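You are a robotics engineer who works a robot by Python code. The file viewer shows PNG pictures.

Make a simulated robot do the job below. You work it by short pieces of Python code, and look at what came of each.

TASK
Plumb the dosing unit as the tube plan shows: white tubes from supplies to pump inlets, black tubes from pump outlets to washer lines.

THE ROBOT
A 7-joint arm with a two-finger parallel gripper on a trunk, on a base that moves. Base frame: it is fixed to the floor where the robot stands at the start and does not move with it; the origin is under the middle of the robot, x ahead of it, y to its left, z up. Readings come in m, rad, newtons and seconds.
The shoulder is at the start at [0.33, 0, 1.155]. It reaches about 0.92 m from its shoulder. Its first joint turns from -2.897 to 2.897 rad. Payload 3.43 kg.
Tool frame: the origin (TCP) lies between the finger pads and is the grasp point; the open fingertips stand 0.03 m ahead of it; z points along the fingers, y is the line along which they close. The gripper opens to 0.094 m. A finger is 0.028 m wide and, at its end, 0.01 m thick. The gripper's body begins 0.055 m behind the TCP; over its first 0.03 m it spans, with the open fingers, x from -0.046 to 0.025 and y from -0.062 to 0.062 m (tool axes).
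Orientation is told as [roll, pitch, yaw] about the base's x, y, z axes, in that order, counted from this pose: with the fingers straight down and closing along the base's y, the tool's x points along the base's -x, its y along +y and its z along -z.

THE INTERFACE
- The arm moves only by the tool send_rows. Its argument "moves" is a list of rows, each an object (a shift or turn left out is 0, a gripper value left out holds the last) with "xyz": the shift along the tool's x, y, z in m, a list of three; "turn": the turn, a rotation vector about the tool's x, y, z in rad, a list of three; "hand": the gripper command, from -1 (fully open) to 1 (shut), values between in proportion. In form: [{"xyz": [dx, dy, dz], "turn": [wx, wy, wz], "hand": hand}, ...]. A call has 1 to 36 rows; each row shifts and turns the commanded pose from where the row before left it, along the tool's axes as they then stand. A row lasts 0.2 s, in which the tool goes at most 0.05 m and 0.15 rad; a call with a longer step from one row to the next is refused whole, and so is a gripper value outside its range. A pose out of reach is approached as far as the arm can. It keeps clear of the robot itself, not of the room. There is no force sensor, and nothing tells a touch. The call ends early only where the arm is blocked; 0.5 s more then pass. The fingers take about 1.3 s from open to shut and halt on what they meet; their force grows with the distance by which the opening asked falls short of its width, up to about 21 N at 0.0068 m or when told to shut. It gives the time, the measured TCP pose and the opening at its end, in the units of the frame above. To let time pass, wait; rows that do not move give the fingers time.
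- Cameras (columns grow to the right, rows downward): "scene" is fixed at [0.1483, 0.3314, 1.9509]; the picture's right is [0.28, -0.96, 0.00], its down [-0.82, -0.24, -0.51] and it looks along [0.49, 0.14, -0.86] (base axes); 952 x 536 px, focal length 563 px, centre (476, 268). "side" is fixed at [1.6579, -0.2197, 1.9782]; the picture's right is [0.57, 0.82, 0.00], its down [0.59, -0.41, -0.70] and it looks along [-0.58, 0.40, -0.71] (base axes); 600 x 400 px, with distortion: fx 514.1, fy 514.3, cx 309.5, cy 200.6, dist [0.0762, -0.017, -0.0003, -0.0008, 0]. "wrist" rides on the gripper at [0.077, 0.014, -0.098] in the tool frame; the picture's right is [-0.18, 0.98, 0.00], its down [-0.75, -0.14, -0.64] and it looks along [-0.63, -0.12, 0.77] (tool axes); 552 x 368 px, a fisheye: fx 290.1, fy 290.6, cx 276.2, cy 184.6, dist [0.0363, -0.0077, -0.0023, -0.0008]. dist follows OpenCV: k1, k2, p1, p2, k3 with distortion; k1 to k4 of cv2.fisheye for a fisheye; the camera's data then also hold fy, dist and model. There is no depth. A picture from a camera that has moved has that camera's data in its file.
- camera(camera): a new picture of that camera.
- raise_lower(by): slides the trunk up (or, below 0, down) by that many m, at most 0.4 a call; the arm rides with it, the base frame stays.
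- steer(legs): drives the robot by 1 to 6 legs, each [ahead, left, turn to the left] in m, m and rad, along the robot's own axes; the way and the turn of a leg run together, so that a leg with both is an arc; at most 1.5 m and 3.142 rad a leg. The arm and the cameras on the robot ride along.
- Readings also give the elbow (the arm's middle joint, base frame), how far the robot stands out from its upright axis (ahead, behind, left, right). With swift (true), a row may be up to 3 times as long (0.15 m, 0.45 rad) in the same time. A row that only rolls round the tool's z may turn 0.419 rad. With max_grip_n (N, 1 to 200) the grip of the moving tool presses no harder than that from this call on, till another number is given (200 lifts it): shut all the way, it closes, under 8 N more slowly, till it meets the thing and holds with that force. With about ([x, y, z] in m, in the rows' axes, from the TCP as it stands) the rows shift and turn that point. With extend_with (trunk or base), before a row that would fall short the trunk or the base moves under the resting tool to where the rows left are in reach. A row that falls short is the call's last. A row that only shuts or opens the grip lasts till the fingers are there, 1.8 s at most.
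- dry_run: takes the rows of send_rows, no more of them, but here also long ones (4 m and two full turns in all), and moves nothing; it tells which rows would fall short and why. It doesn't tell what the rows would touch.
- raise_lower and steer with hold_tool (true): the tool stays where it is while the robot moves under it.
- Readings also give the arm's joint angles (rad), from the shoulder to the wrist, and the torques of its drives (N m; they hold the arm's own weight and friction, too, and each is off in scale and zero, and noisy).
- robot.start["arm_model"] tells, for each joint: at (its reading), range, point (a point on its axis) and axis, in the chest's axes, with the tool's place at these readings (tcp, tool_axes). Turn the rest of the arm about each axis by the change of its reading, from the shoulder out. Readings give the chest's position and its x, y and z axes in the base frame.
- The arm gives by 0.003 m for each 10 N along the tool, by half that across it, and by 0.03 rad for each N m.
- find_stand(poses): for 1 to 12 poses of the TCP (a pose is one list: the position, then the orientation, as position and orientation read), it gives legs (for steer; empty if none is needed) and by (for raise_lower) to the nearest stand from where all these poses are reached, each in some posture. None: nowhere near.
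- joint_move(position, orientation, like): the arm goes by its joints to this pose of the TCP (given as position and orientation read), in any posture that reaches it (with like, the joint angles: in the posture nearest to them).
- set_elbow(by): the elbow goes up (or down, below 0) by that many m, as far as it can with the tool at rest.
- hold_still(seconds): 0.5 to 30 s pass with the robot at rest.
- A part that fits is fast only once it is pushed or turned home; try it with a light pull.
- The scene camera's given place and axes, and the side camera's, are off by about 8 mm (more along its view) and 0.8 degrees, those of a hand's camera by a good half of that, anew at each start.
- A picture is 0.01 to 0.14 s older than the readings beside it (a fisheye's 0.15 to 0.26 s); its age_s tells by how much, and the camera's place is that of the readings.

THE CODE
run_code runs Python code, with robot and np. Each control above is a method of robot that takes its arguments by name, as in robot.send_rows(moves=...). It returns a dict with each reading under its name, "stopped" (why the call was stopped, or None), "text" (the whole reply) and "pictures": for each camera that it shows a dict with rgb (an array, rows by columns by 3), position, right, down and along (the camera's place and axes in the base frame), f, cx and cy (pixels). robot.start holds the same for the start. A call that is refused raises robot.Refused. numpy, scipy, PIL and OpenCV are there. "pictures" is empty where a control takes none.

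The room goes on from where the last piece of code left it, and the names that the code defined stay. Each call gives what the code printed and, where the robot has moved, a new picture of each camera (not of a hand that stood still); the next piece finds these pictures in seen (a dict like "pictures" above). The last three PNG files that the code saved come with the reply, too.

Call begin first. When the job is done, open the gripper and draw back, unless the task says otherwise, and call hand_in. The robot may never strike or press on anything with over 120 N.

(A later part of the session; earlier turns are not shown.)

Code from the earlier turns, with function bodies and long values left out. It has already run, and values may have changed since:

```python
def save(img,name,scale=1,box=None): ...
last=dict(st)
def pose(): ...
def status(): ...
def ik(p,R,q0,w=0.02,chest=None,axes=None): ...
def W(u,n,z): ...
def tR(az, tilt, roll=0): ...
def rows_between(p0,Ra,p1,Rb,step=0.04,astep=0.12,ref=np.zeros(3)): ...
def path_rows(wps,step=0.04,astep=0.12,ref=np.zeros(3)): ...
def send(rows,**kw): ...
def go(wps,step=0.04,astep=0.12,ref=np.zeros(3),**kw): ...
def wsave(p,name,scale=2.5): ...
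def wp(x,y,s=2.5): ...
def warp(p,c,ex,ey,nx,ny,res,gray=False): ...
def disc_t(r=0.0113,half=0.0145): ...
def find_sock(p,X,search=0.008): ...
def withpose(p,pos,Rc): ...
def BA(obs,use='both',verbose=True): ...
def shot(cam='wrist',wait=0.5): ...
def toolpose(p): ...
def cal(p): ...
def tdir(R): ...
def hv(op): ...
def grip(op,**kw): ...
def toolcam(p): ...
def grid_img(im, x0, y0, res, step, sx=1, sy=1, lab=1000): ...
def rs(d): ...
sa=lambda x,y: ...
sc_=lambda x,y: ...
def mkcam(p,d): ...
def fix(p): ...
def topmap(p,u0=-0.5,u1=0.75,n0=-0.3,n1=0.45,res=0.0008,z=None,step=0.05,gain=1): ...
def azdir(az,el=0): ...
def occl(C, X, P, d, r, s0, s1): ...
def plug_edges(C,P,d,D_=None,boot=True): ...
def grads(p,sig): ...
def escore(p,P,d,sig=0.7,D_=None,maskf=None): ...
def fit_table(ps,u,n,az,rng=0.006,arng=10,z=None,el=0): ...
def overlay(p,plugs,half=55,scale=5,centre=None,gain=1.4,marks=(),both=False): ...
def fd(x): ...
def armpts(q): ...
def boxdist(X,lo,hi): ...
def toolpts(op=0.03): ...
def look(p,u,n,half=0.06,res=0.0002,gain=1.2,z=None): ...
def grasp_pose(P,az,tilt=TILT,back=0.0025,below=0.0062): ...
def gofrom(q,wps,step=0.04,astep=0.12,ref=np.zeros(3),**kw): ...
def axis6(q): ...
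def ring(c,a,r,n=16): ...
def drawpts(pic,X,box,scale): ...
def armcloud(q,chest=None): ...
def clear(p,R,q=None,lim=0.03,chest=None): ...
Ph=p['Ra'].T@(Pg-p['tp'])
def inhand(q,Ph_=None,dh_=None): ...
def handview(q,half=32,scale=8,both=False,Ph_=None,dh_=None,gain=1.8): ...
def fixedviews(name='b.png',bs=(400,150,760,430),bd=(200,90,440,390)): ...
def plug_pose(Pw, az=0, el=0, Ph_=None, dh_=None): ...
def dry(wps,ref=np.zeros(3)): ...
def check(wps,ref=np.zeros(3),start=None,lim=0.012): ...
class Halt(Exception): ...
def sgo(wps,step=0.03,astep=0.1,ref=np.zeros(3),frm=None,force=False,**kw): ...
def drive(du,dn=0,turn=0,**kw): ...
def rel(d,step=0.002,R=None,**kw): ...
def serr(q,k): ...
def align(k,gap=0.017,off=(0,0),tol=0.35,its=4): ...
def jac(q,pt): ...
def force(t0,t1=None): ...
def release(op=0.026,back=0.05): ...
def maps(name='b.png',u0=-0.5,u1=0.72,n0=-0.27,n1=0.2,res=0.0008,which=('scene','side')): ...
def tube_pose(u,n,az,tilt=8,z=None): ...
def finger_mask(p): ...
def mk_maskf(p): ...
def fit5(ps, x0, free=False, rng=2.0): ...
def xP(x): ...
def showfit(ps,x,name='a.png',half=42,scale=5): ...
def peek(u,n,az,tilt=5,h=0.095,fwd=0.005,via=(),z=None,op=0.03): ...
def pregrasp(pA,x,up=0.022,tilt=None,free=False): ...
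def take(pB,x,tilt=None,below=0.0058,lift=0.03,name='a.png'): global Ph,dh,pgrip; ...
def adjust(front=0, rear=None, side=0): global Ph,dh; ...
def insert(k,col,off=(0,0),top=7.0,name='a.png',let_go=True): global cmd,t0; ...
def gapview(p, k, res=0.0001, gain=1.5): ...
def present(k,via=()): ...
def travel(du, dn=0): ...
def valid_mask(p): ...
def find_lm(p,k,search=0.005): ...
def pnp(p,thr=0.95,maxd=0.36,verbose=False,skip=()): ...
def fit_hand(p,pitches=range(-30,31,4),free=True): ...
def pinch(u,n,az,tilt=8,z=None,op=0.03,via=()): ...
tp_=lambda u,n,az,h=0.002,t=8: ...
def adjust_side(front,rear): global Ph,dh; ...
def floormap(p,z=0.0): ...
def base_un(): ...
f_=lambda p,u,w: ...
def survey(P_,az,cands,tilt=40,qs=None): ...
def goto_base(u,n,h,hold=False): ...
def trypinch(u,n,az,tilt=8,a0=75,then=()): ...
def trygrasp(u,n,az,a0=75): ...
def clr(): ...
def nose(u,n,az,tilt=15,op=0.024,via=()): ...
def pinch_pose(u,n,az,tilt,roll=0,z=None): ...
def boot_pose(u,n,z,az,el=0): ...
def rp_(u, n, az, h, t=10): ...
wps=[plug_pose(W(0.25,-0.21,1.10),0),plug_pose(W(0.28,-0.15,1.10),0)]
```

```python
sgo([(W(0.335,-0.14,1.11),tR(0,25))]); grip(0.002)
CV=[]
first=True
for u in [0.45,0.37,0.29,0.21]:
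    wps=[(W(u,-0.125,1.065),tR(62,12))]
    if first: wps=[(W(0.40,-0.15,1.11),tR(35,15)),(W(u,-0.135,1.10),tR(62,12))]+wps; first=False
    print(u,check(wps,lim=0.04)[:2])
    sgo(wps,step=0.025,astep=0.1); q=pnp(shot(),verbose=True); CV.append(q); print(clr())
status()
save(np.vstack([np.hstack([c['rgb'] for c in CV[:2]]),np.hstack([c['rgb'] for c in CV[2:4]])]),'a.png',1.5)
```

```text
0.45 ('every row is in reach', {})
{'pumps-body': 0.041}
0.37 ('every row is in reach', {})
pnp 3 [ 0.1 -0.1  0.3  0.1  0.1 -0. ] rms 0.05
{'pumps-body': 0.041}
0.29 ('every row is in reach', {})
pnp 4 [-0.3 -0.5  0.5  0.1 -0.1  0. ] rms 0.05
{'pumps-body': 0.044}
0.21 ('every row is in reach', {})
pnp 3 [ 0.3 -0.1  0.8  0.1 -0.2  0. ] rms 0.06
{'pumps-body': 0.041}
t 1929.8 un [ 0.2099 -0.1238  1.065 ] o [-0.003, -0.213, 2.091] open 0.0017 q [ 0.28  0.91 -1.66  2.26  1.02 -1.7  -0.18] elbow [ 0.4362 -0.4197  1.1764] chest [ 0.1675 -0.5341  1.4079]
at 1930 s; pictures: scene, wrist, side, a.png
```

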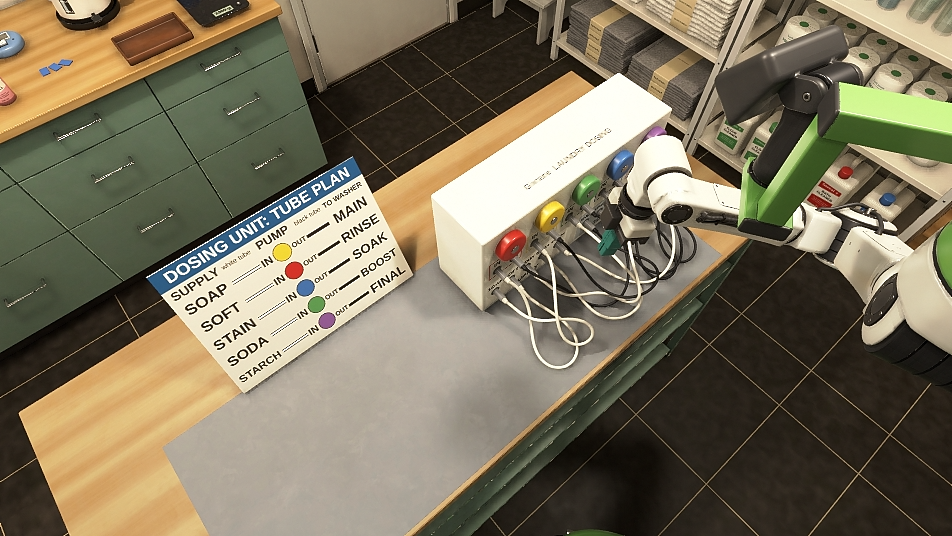

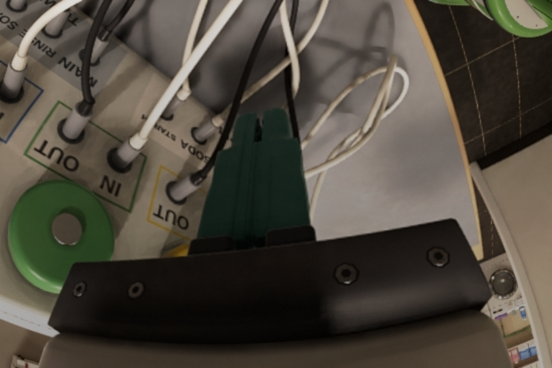

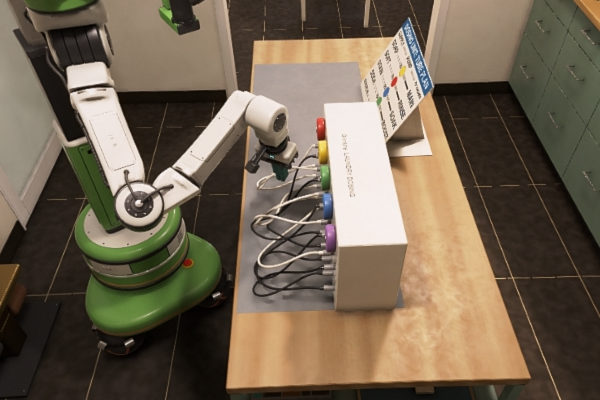

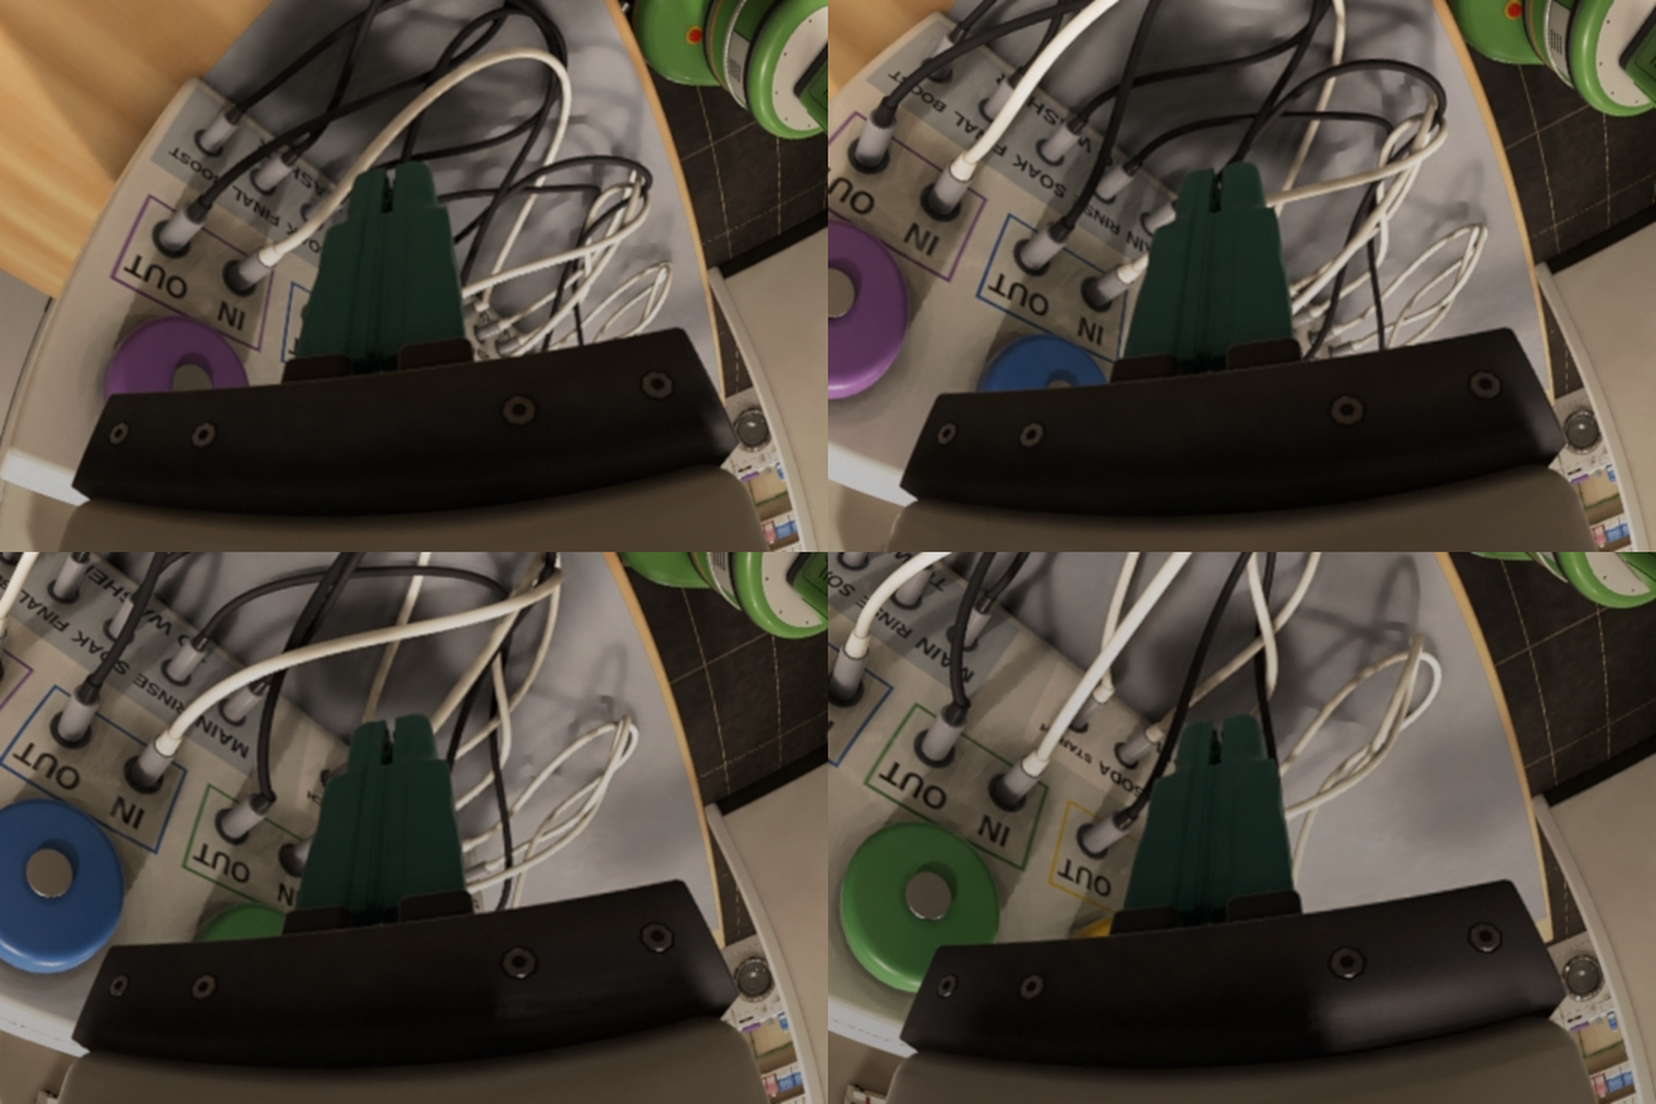

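```python
for du in [-0.08,-0.08,-0.06]:
    drive(du); q=pnp(shot(),verbose=True); CV.append(q); print(clr())
status()
save(np.hstack([c['rgb'] for c in CV[4:7]]),'c.png',1.1)
best={'U10':0,'U9':1,'U8':1,'U7':2,'U6':3,'U5':3,'U4':4,'U3':4,'U2':5,'U1':5,'L10':0,'L9':0,'L8':1,'L7':2,'L6':2,'L5':4,'L4':3,'L3':4,'L2':5,'L1':5}
def sheet(keys,name):
    ims=[gapview(CV[best[k]],k) for k in keys]
    while len(ims)%3: ims.append(np.zeros_like(ims[0]))
    save(np.vstack([np.hstack(ims[i:i+3]) for i in range(0,len(ims),3)]),name)
sheet([f'U{i}' for i in range(1,11)],'a.png'); sheet([f'L{i}' for i in range(1,11)],'b.png')
```

```text
pnp 2 [-0.7  0.4  0.1 -0.  -0.1  0.3] rms 0.04
{'pumps-body': 0.039}
pnp 4 [-0.6  0.3 -0.1 -0.1 -0.3  0.5] rms 0.04
{'pumps-body': 0.038}
pnp 3 [ 0.   0.7  0.5  0.1 -0.2  0.2] rms 0.01
{'pumps-body': 0.041}
t 1935.0 un [-0.0099 -0.1221  1.0654] o [0.002, -0.206, 2.091] open 0.0017 q [ 0.27  0.91 -1.66  2.26  1.03 -1.71 -0.17] elbow [ 0.2181 -0.4118  1.1777] chest [-0.0528 -0.5319  1.4075]
at 1935 s; pictures: scene, wrist, side, c.png, a.png, b.png
```

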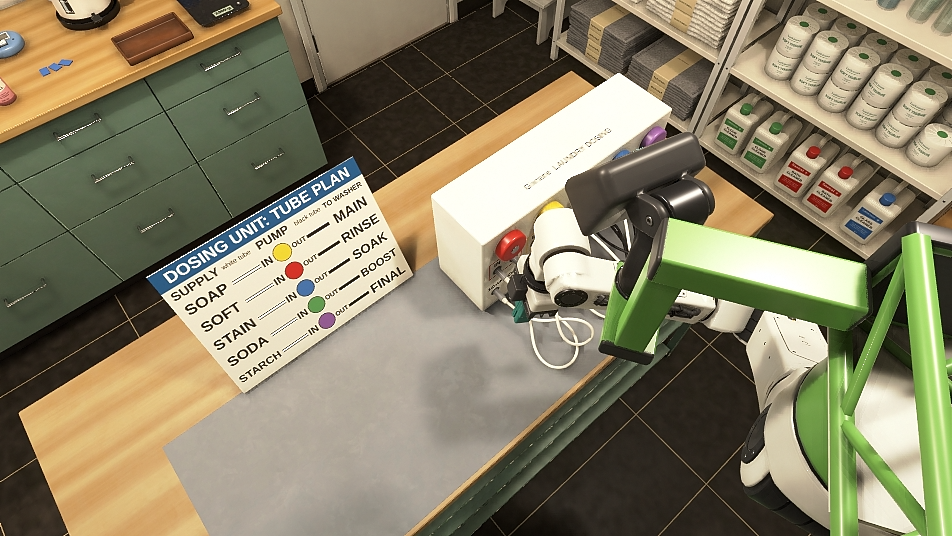

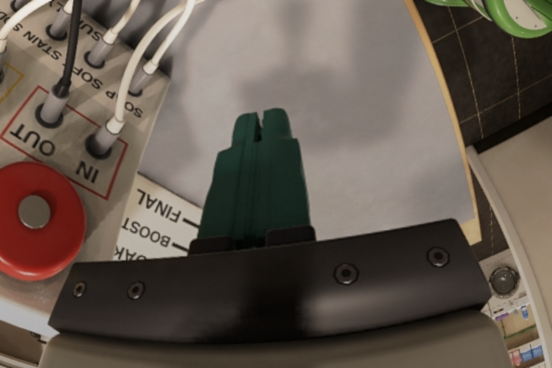

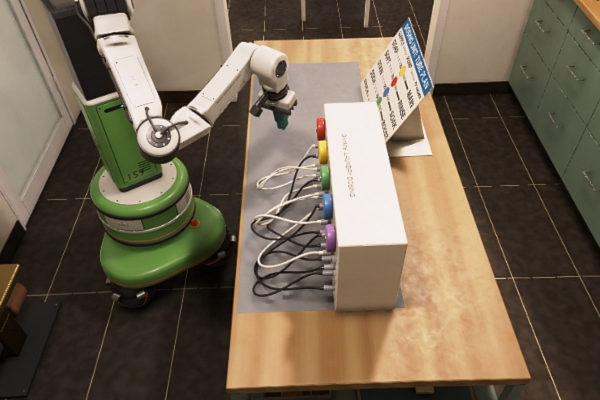

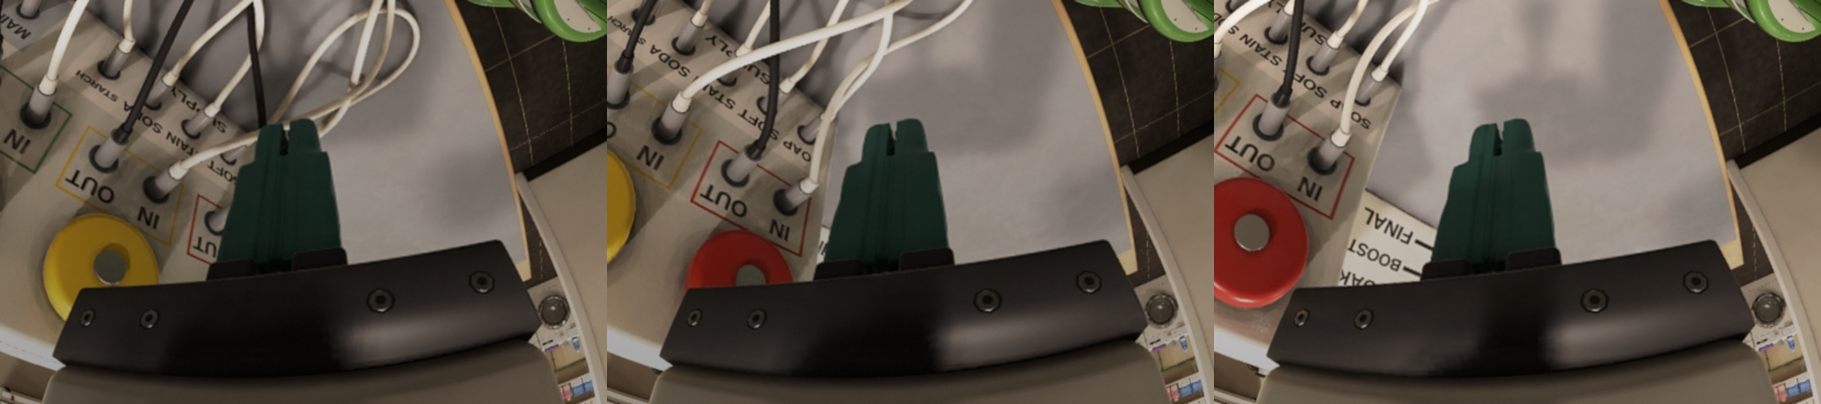

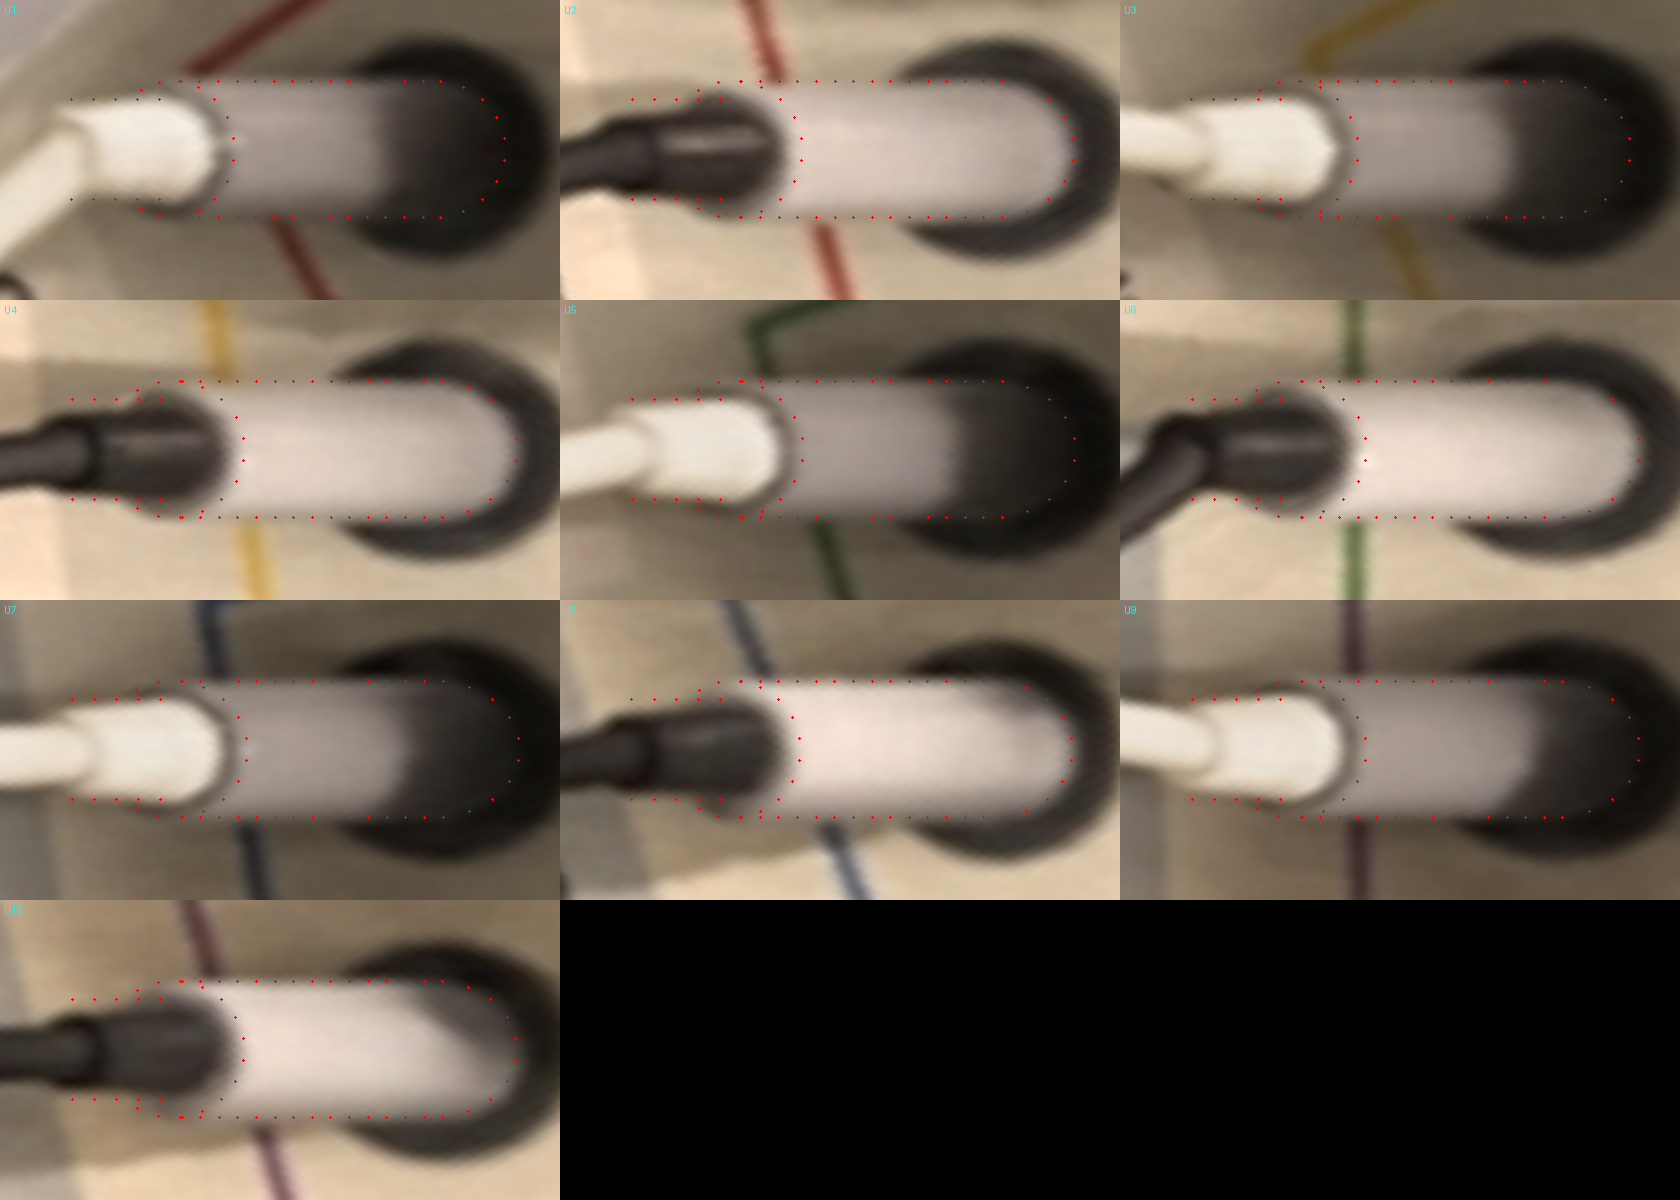

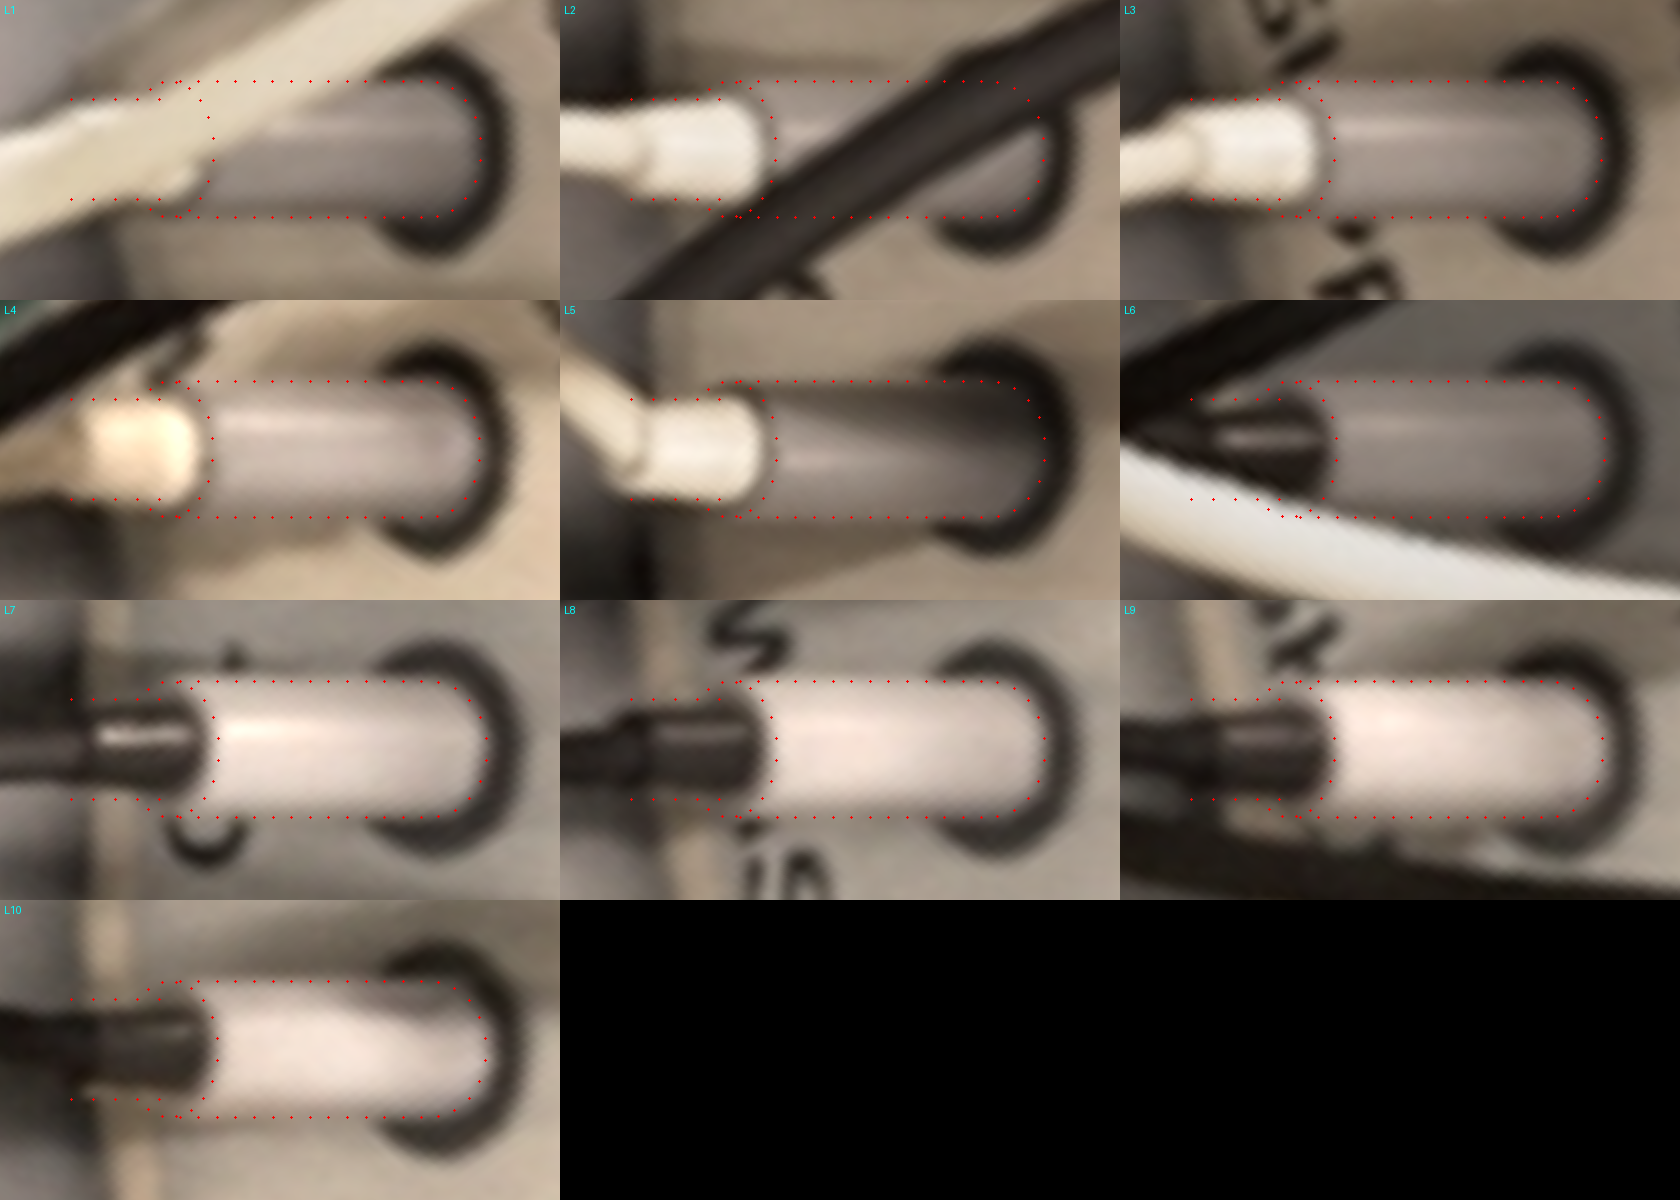

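```python
sgo([(W(0.0,-0.15,1.13),tR(45,12)),(W(0.10,-0.17,1.14),tR(0,5))]); grip(0.09)
drive(0.08); status()
V=[]
for u,n,z,t in [(0.15,-0.10,1.17,0),(0.36,-0.10,1.17,0)]:
    wps=[(W(u,n,z),tR(0,t))]; print(check(wps,lim=0.04)[:2]); sgo(wps); V.append(shot()['rgb'].copy()); print(clr())
save(np.vstack([np.ascontiguousarray(v[:270][::-1,::-1]) for v in V]),'a.png',2.6)
status()
```

```text
t 1941.3 un [ 0.178  -0.1692  1.1401] o [-0.002, -0.087, 1.009] open 0.0897 q [ 0.47  1.22 -1.63  2.42  1.22 -1.74  0.9 ] elbow [ 0.3738 -0.4664  1.28  ] chest [ 0.0296 -0.5314  1.4085]
('every row is in reach', {})
{}
('every row is in reach', {})
{}
t 1946.0 un [ 0.3619 -0.1021  1.1708] o [-0.008, -0.003, 1.008] open 0.0897 q [ 0.42  1.38 -1.5   1.82  1.4  -1.68  0.37] elbow [ 0.3811 -0.4452  1.3459] chest [ 0.027  -0.5313  1.4103]
at 1946 s; pictures: scene, wrist, side, a.png
```

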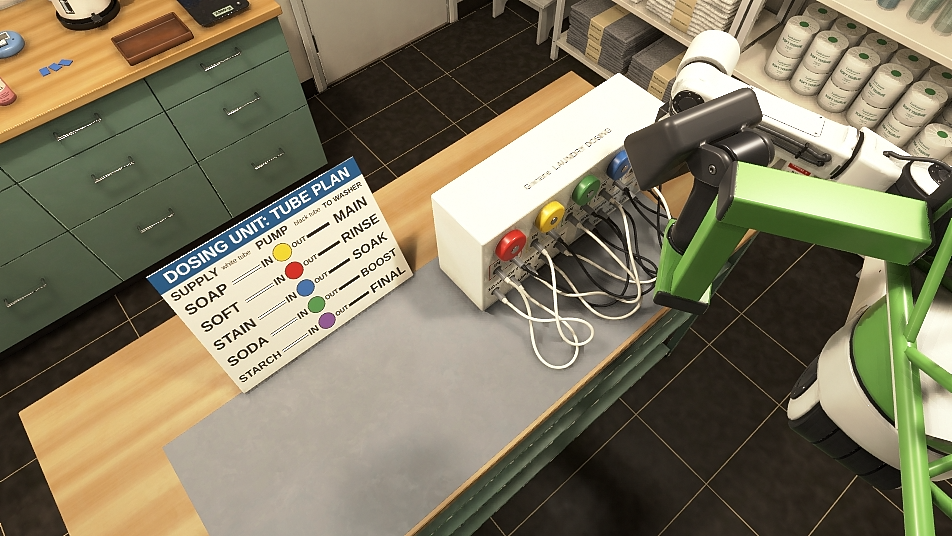

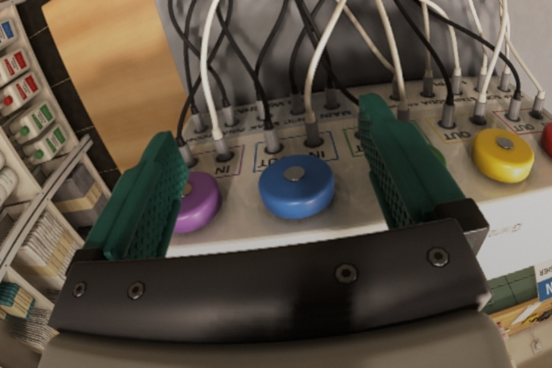

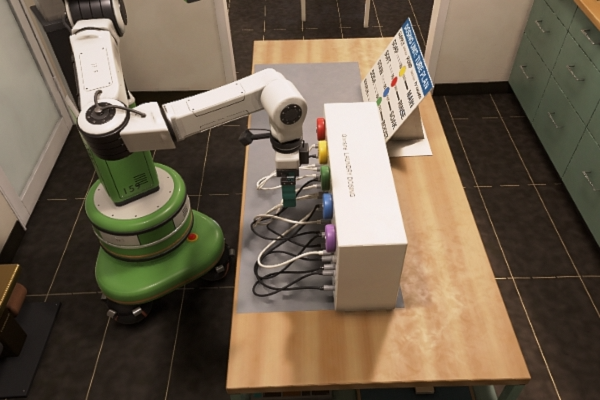

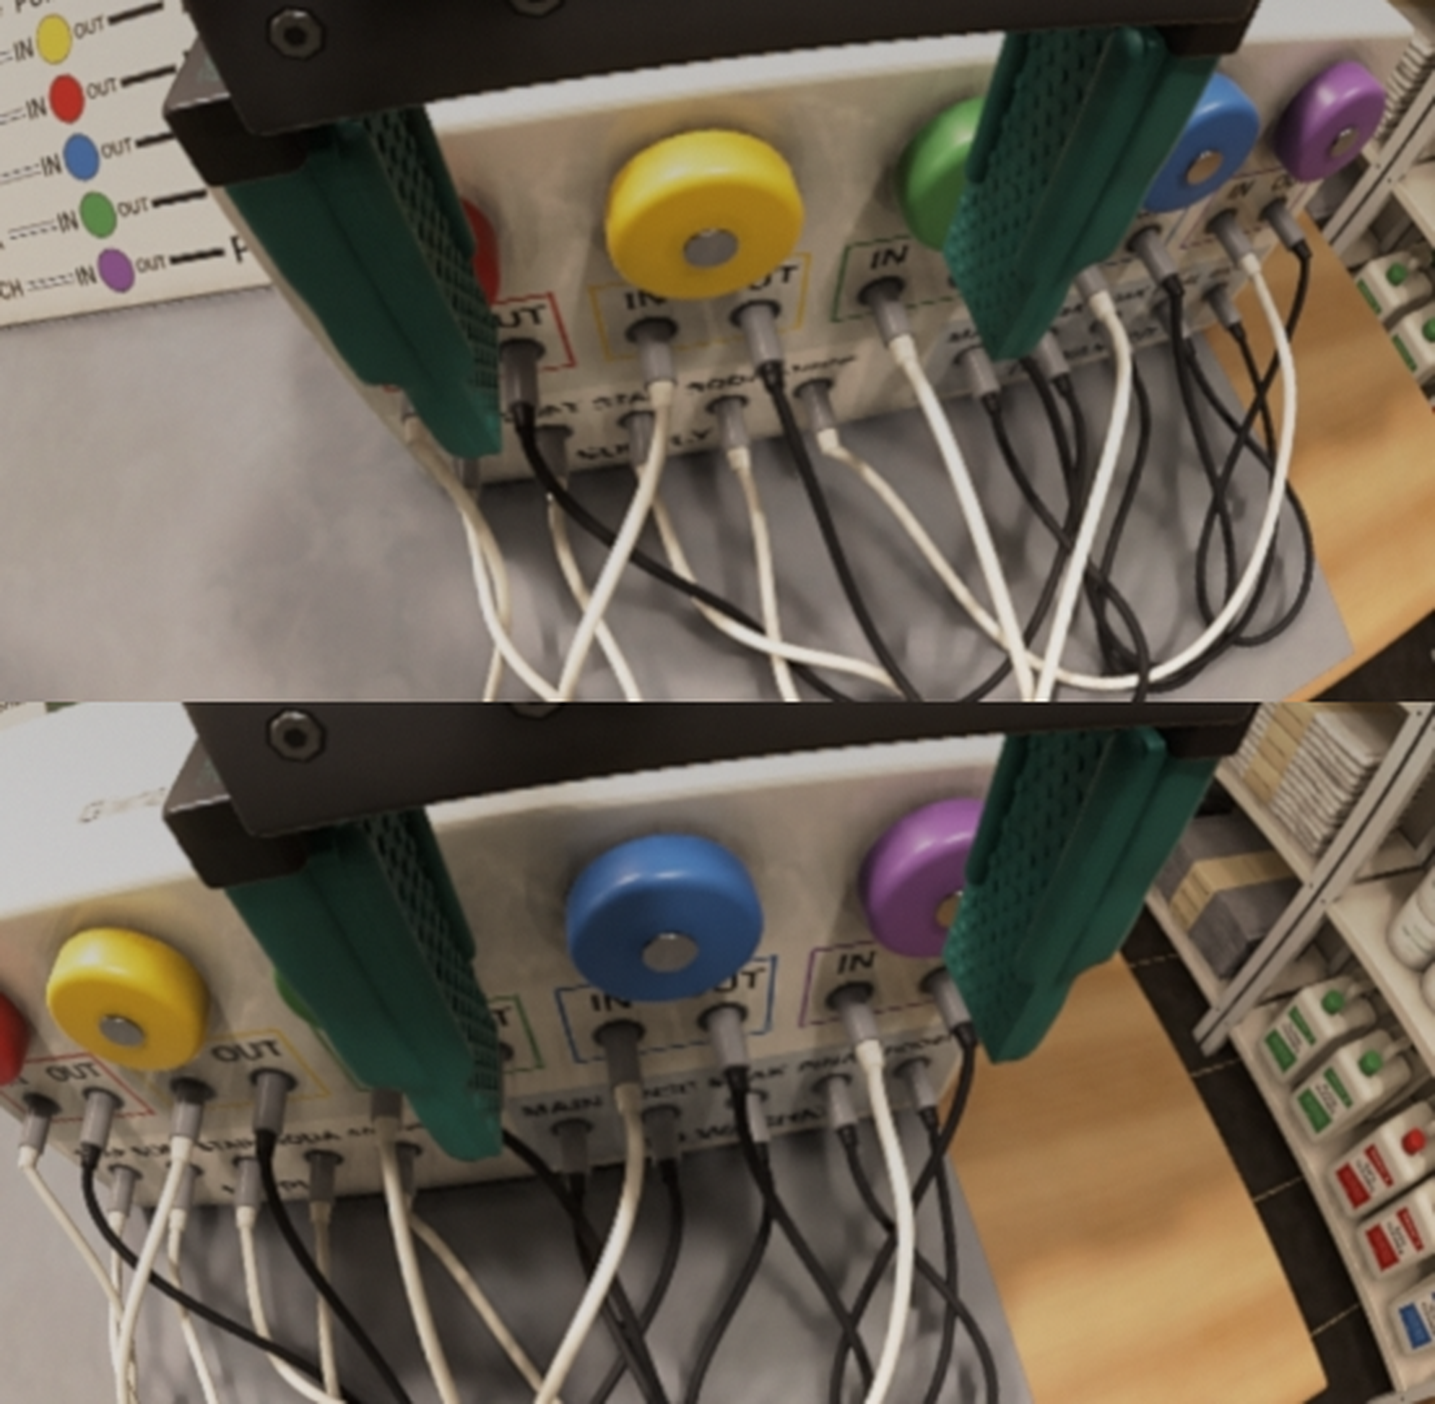

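```python
V=[]
for u,n,z,t in [(0.41,-0.20,1.07,-8),(0.24,-0.20,1.08,-8)]:
    wps=[(W(u,n,z+0.06),tR(0,t)),(W(u,n,z),tR(0,t))]; print(check(wps,lim=0.04)[:2]); sgo(wps); V.append(shot()['rgb'].copy()); print(clr())
save(np.vstack([np.clip(255*(np.ascontiguousarray(v[:260][::-1,::-1])/255.)**0.7,0,255).astype(np.uint8) for v in V]),'a.png',2.8)
status()
```

```text
('every row is in reach', {})
{}
('every row is in reach', {})
{}
t 1951.2 un [ 0.241  -0.2005  1.0799] o [0.002, 0.139, 1.009] open 0.0897 q [ 0.52  1.36 -1.81  2.23  1.35 -1.62  0.74] elbow [ 0.3885 -0.4818  1.3201] chest [ 0.0274 -0.5322  1.4069]
at 1951 s; pictures: scene, wrist, side, a.png
```

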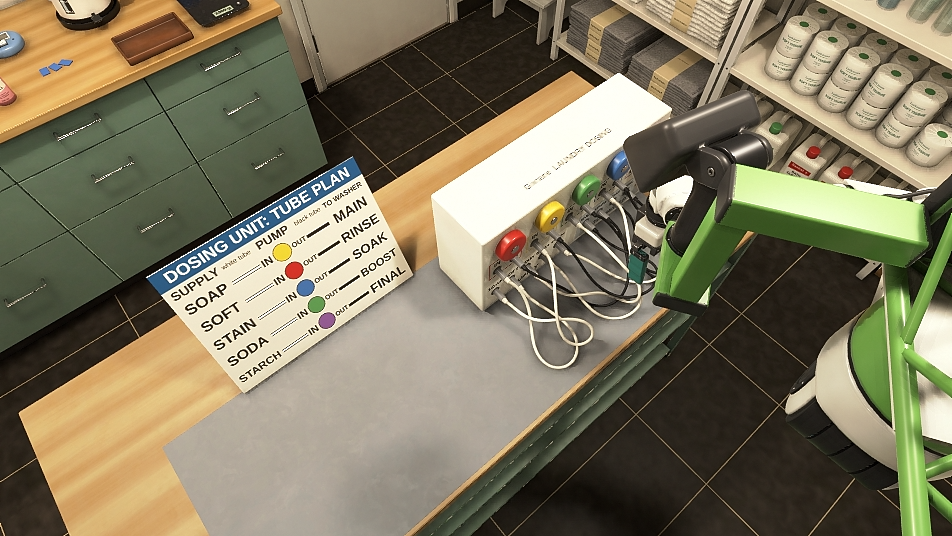

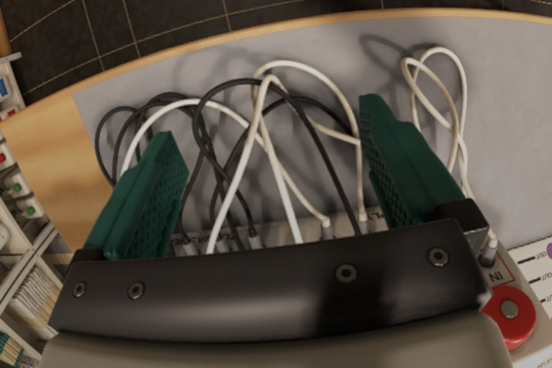

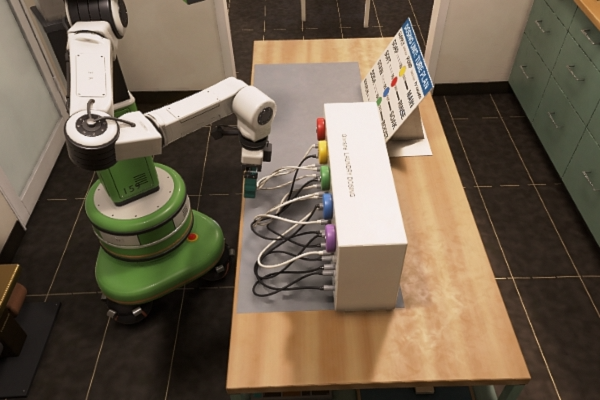

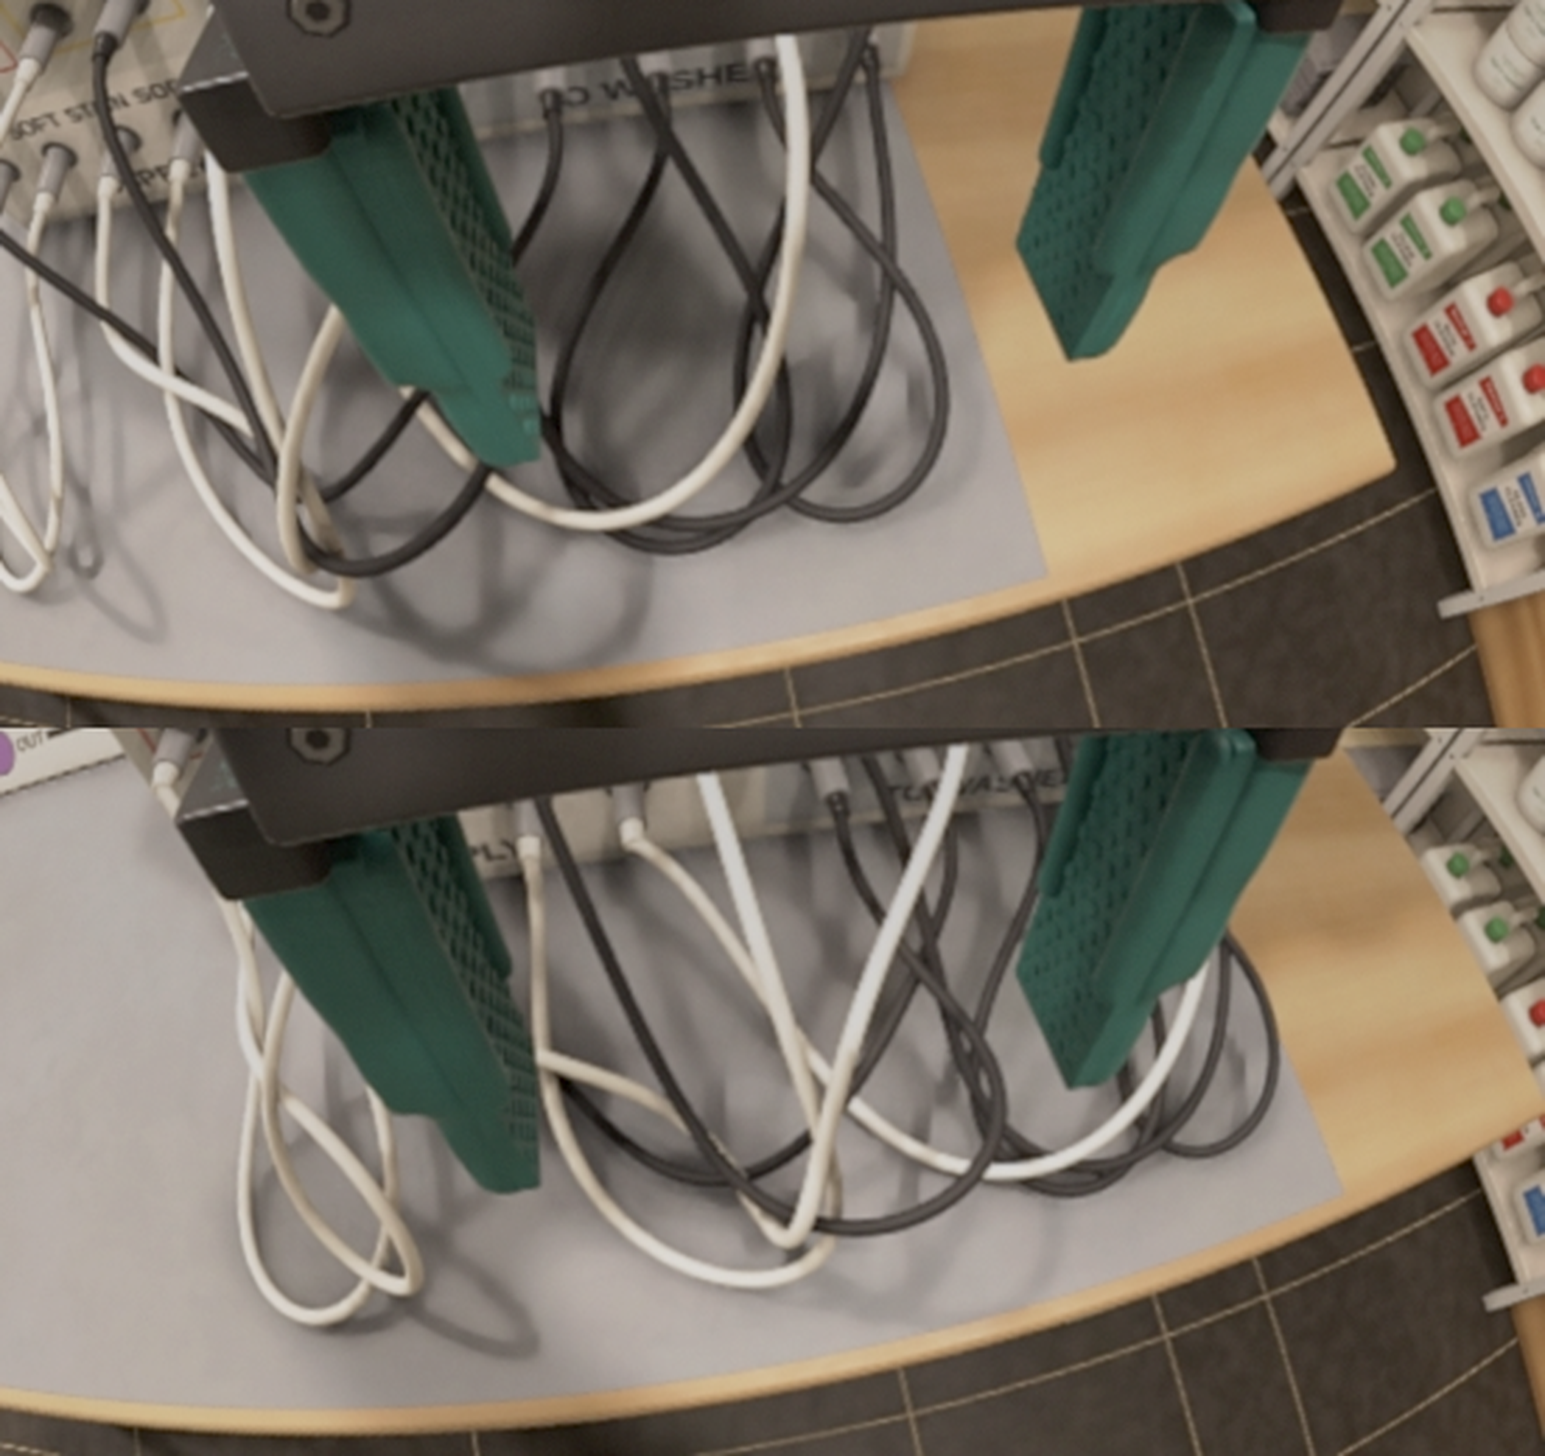

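```python
V=[]
for u,n,z,az,t in [(0.35,-0.185,1.06,0,-8),(0.32,-0.175,1.06,35,-10)]:
    wps=[(W(u,n,z+0.04),tR(az,t)),(W(u,n,z),tR(az,t))]; print(check(wps,lim=0.04)[:2]); sgo(wps); V.append(shot()['rgb'].copy()); print(clr())
save(np.hstack([np.clip(255*(np.ascontiguousarray(v[20:250,140:400][::-1,::-1])/255.)**0.55,0,255).astype(np.uint8) for v in V]),'a.png',3.6)
status()
```

```text
('every row is in reach', {})
{}
('every row is in reach', {})
{}
t 1956.1 un [ 0.3194 -0.1748  1.061 ] o [-0.004, 0.181, 1.626] open 0.0897 q [ 0.48  1.43 -1.88  2.02  1.29 -1.54 -0.04] elbow [ 0.3883 -0.467   1.34  ] chest [ 0.0285 -0.5305  1.4059]
at 1956 s; pictures: scene, wrist, side, a.png
```

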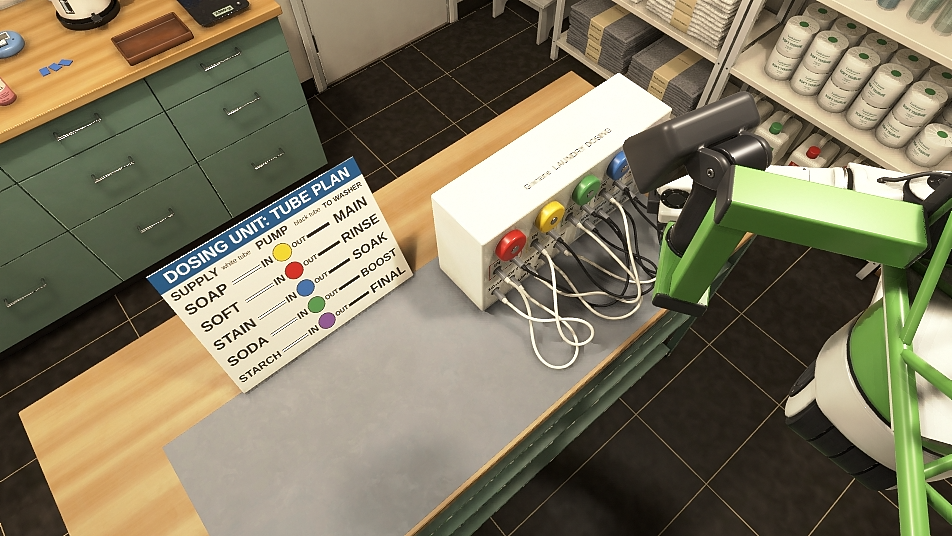

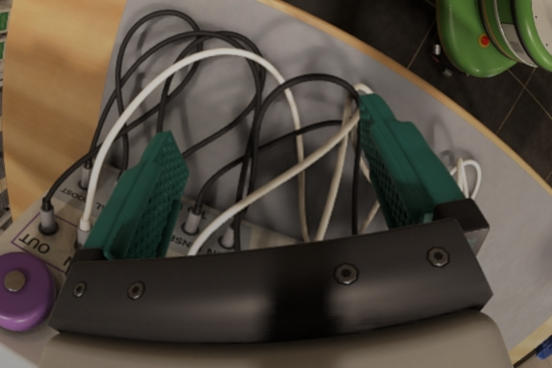

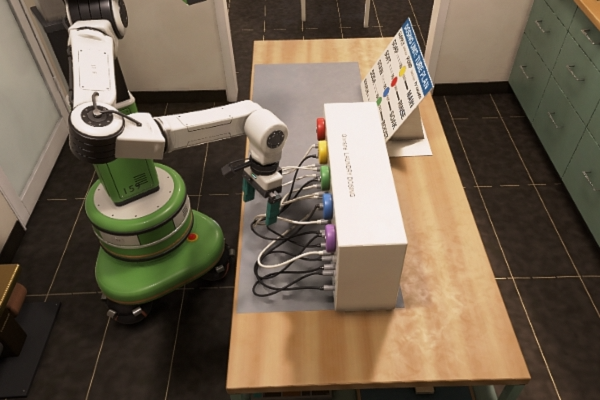

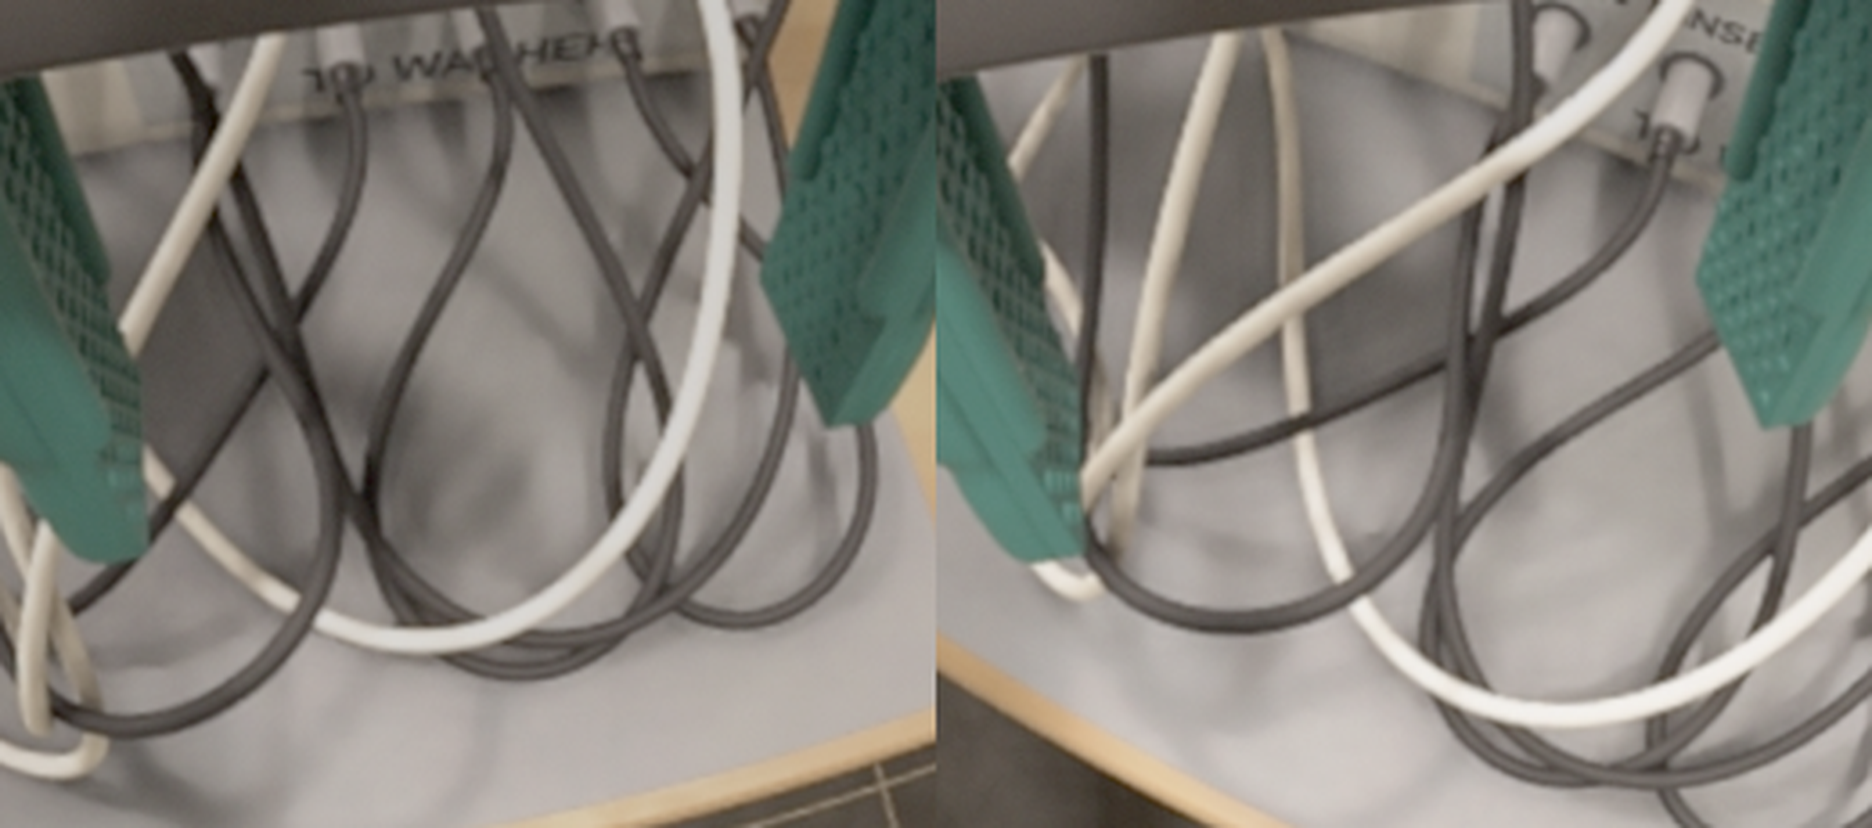

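```python
sgo([(W(0.30,-0.20,1.16),tR(15,0)),(W(0.28,-0.27,1.20),tR(0,10))]); grip(0.094); print(clr())
drive(-0.75); status()
robot.hold_still(seconds=3)
s=shot('scene',0)['rgb']; d=shot('side',0)['rgb']
s0=robot.start['pictures']['scene']['rgb']; d0=robot.start['pictures']['side']['rgb']
save(np.vstack([np.asarray(s0),s]),'a.png',1.3)
save(np.hstack([np.asarray(d0),d]),'c.png',1.4)
fixedviews('b.png',bs=(420,60,760,400),bd=(200,90,420,330))
print(last['opening'])
```

```text
{}
t 1963.4 un [-0.466  -0.269   1.1991] o [0.0, -0.174, 1.002] open 0.094 q [ 0.93  1.46 -1.57  2.55  1.41 -1.52  0.61] elbow [-0.3631 -0.6309  1.3677] chest [-0.7214 -0.531   1.4078]
0.094
at 1966 s; pictures: scene, wrist, side, a.png, c.png, b.png
```

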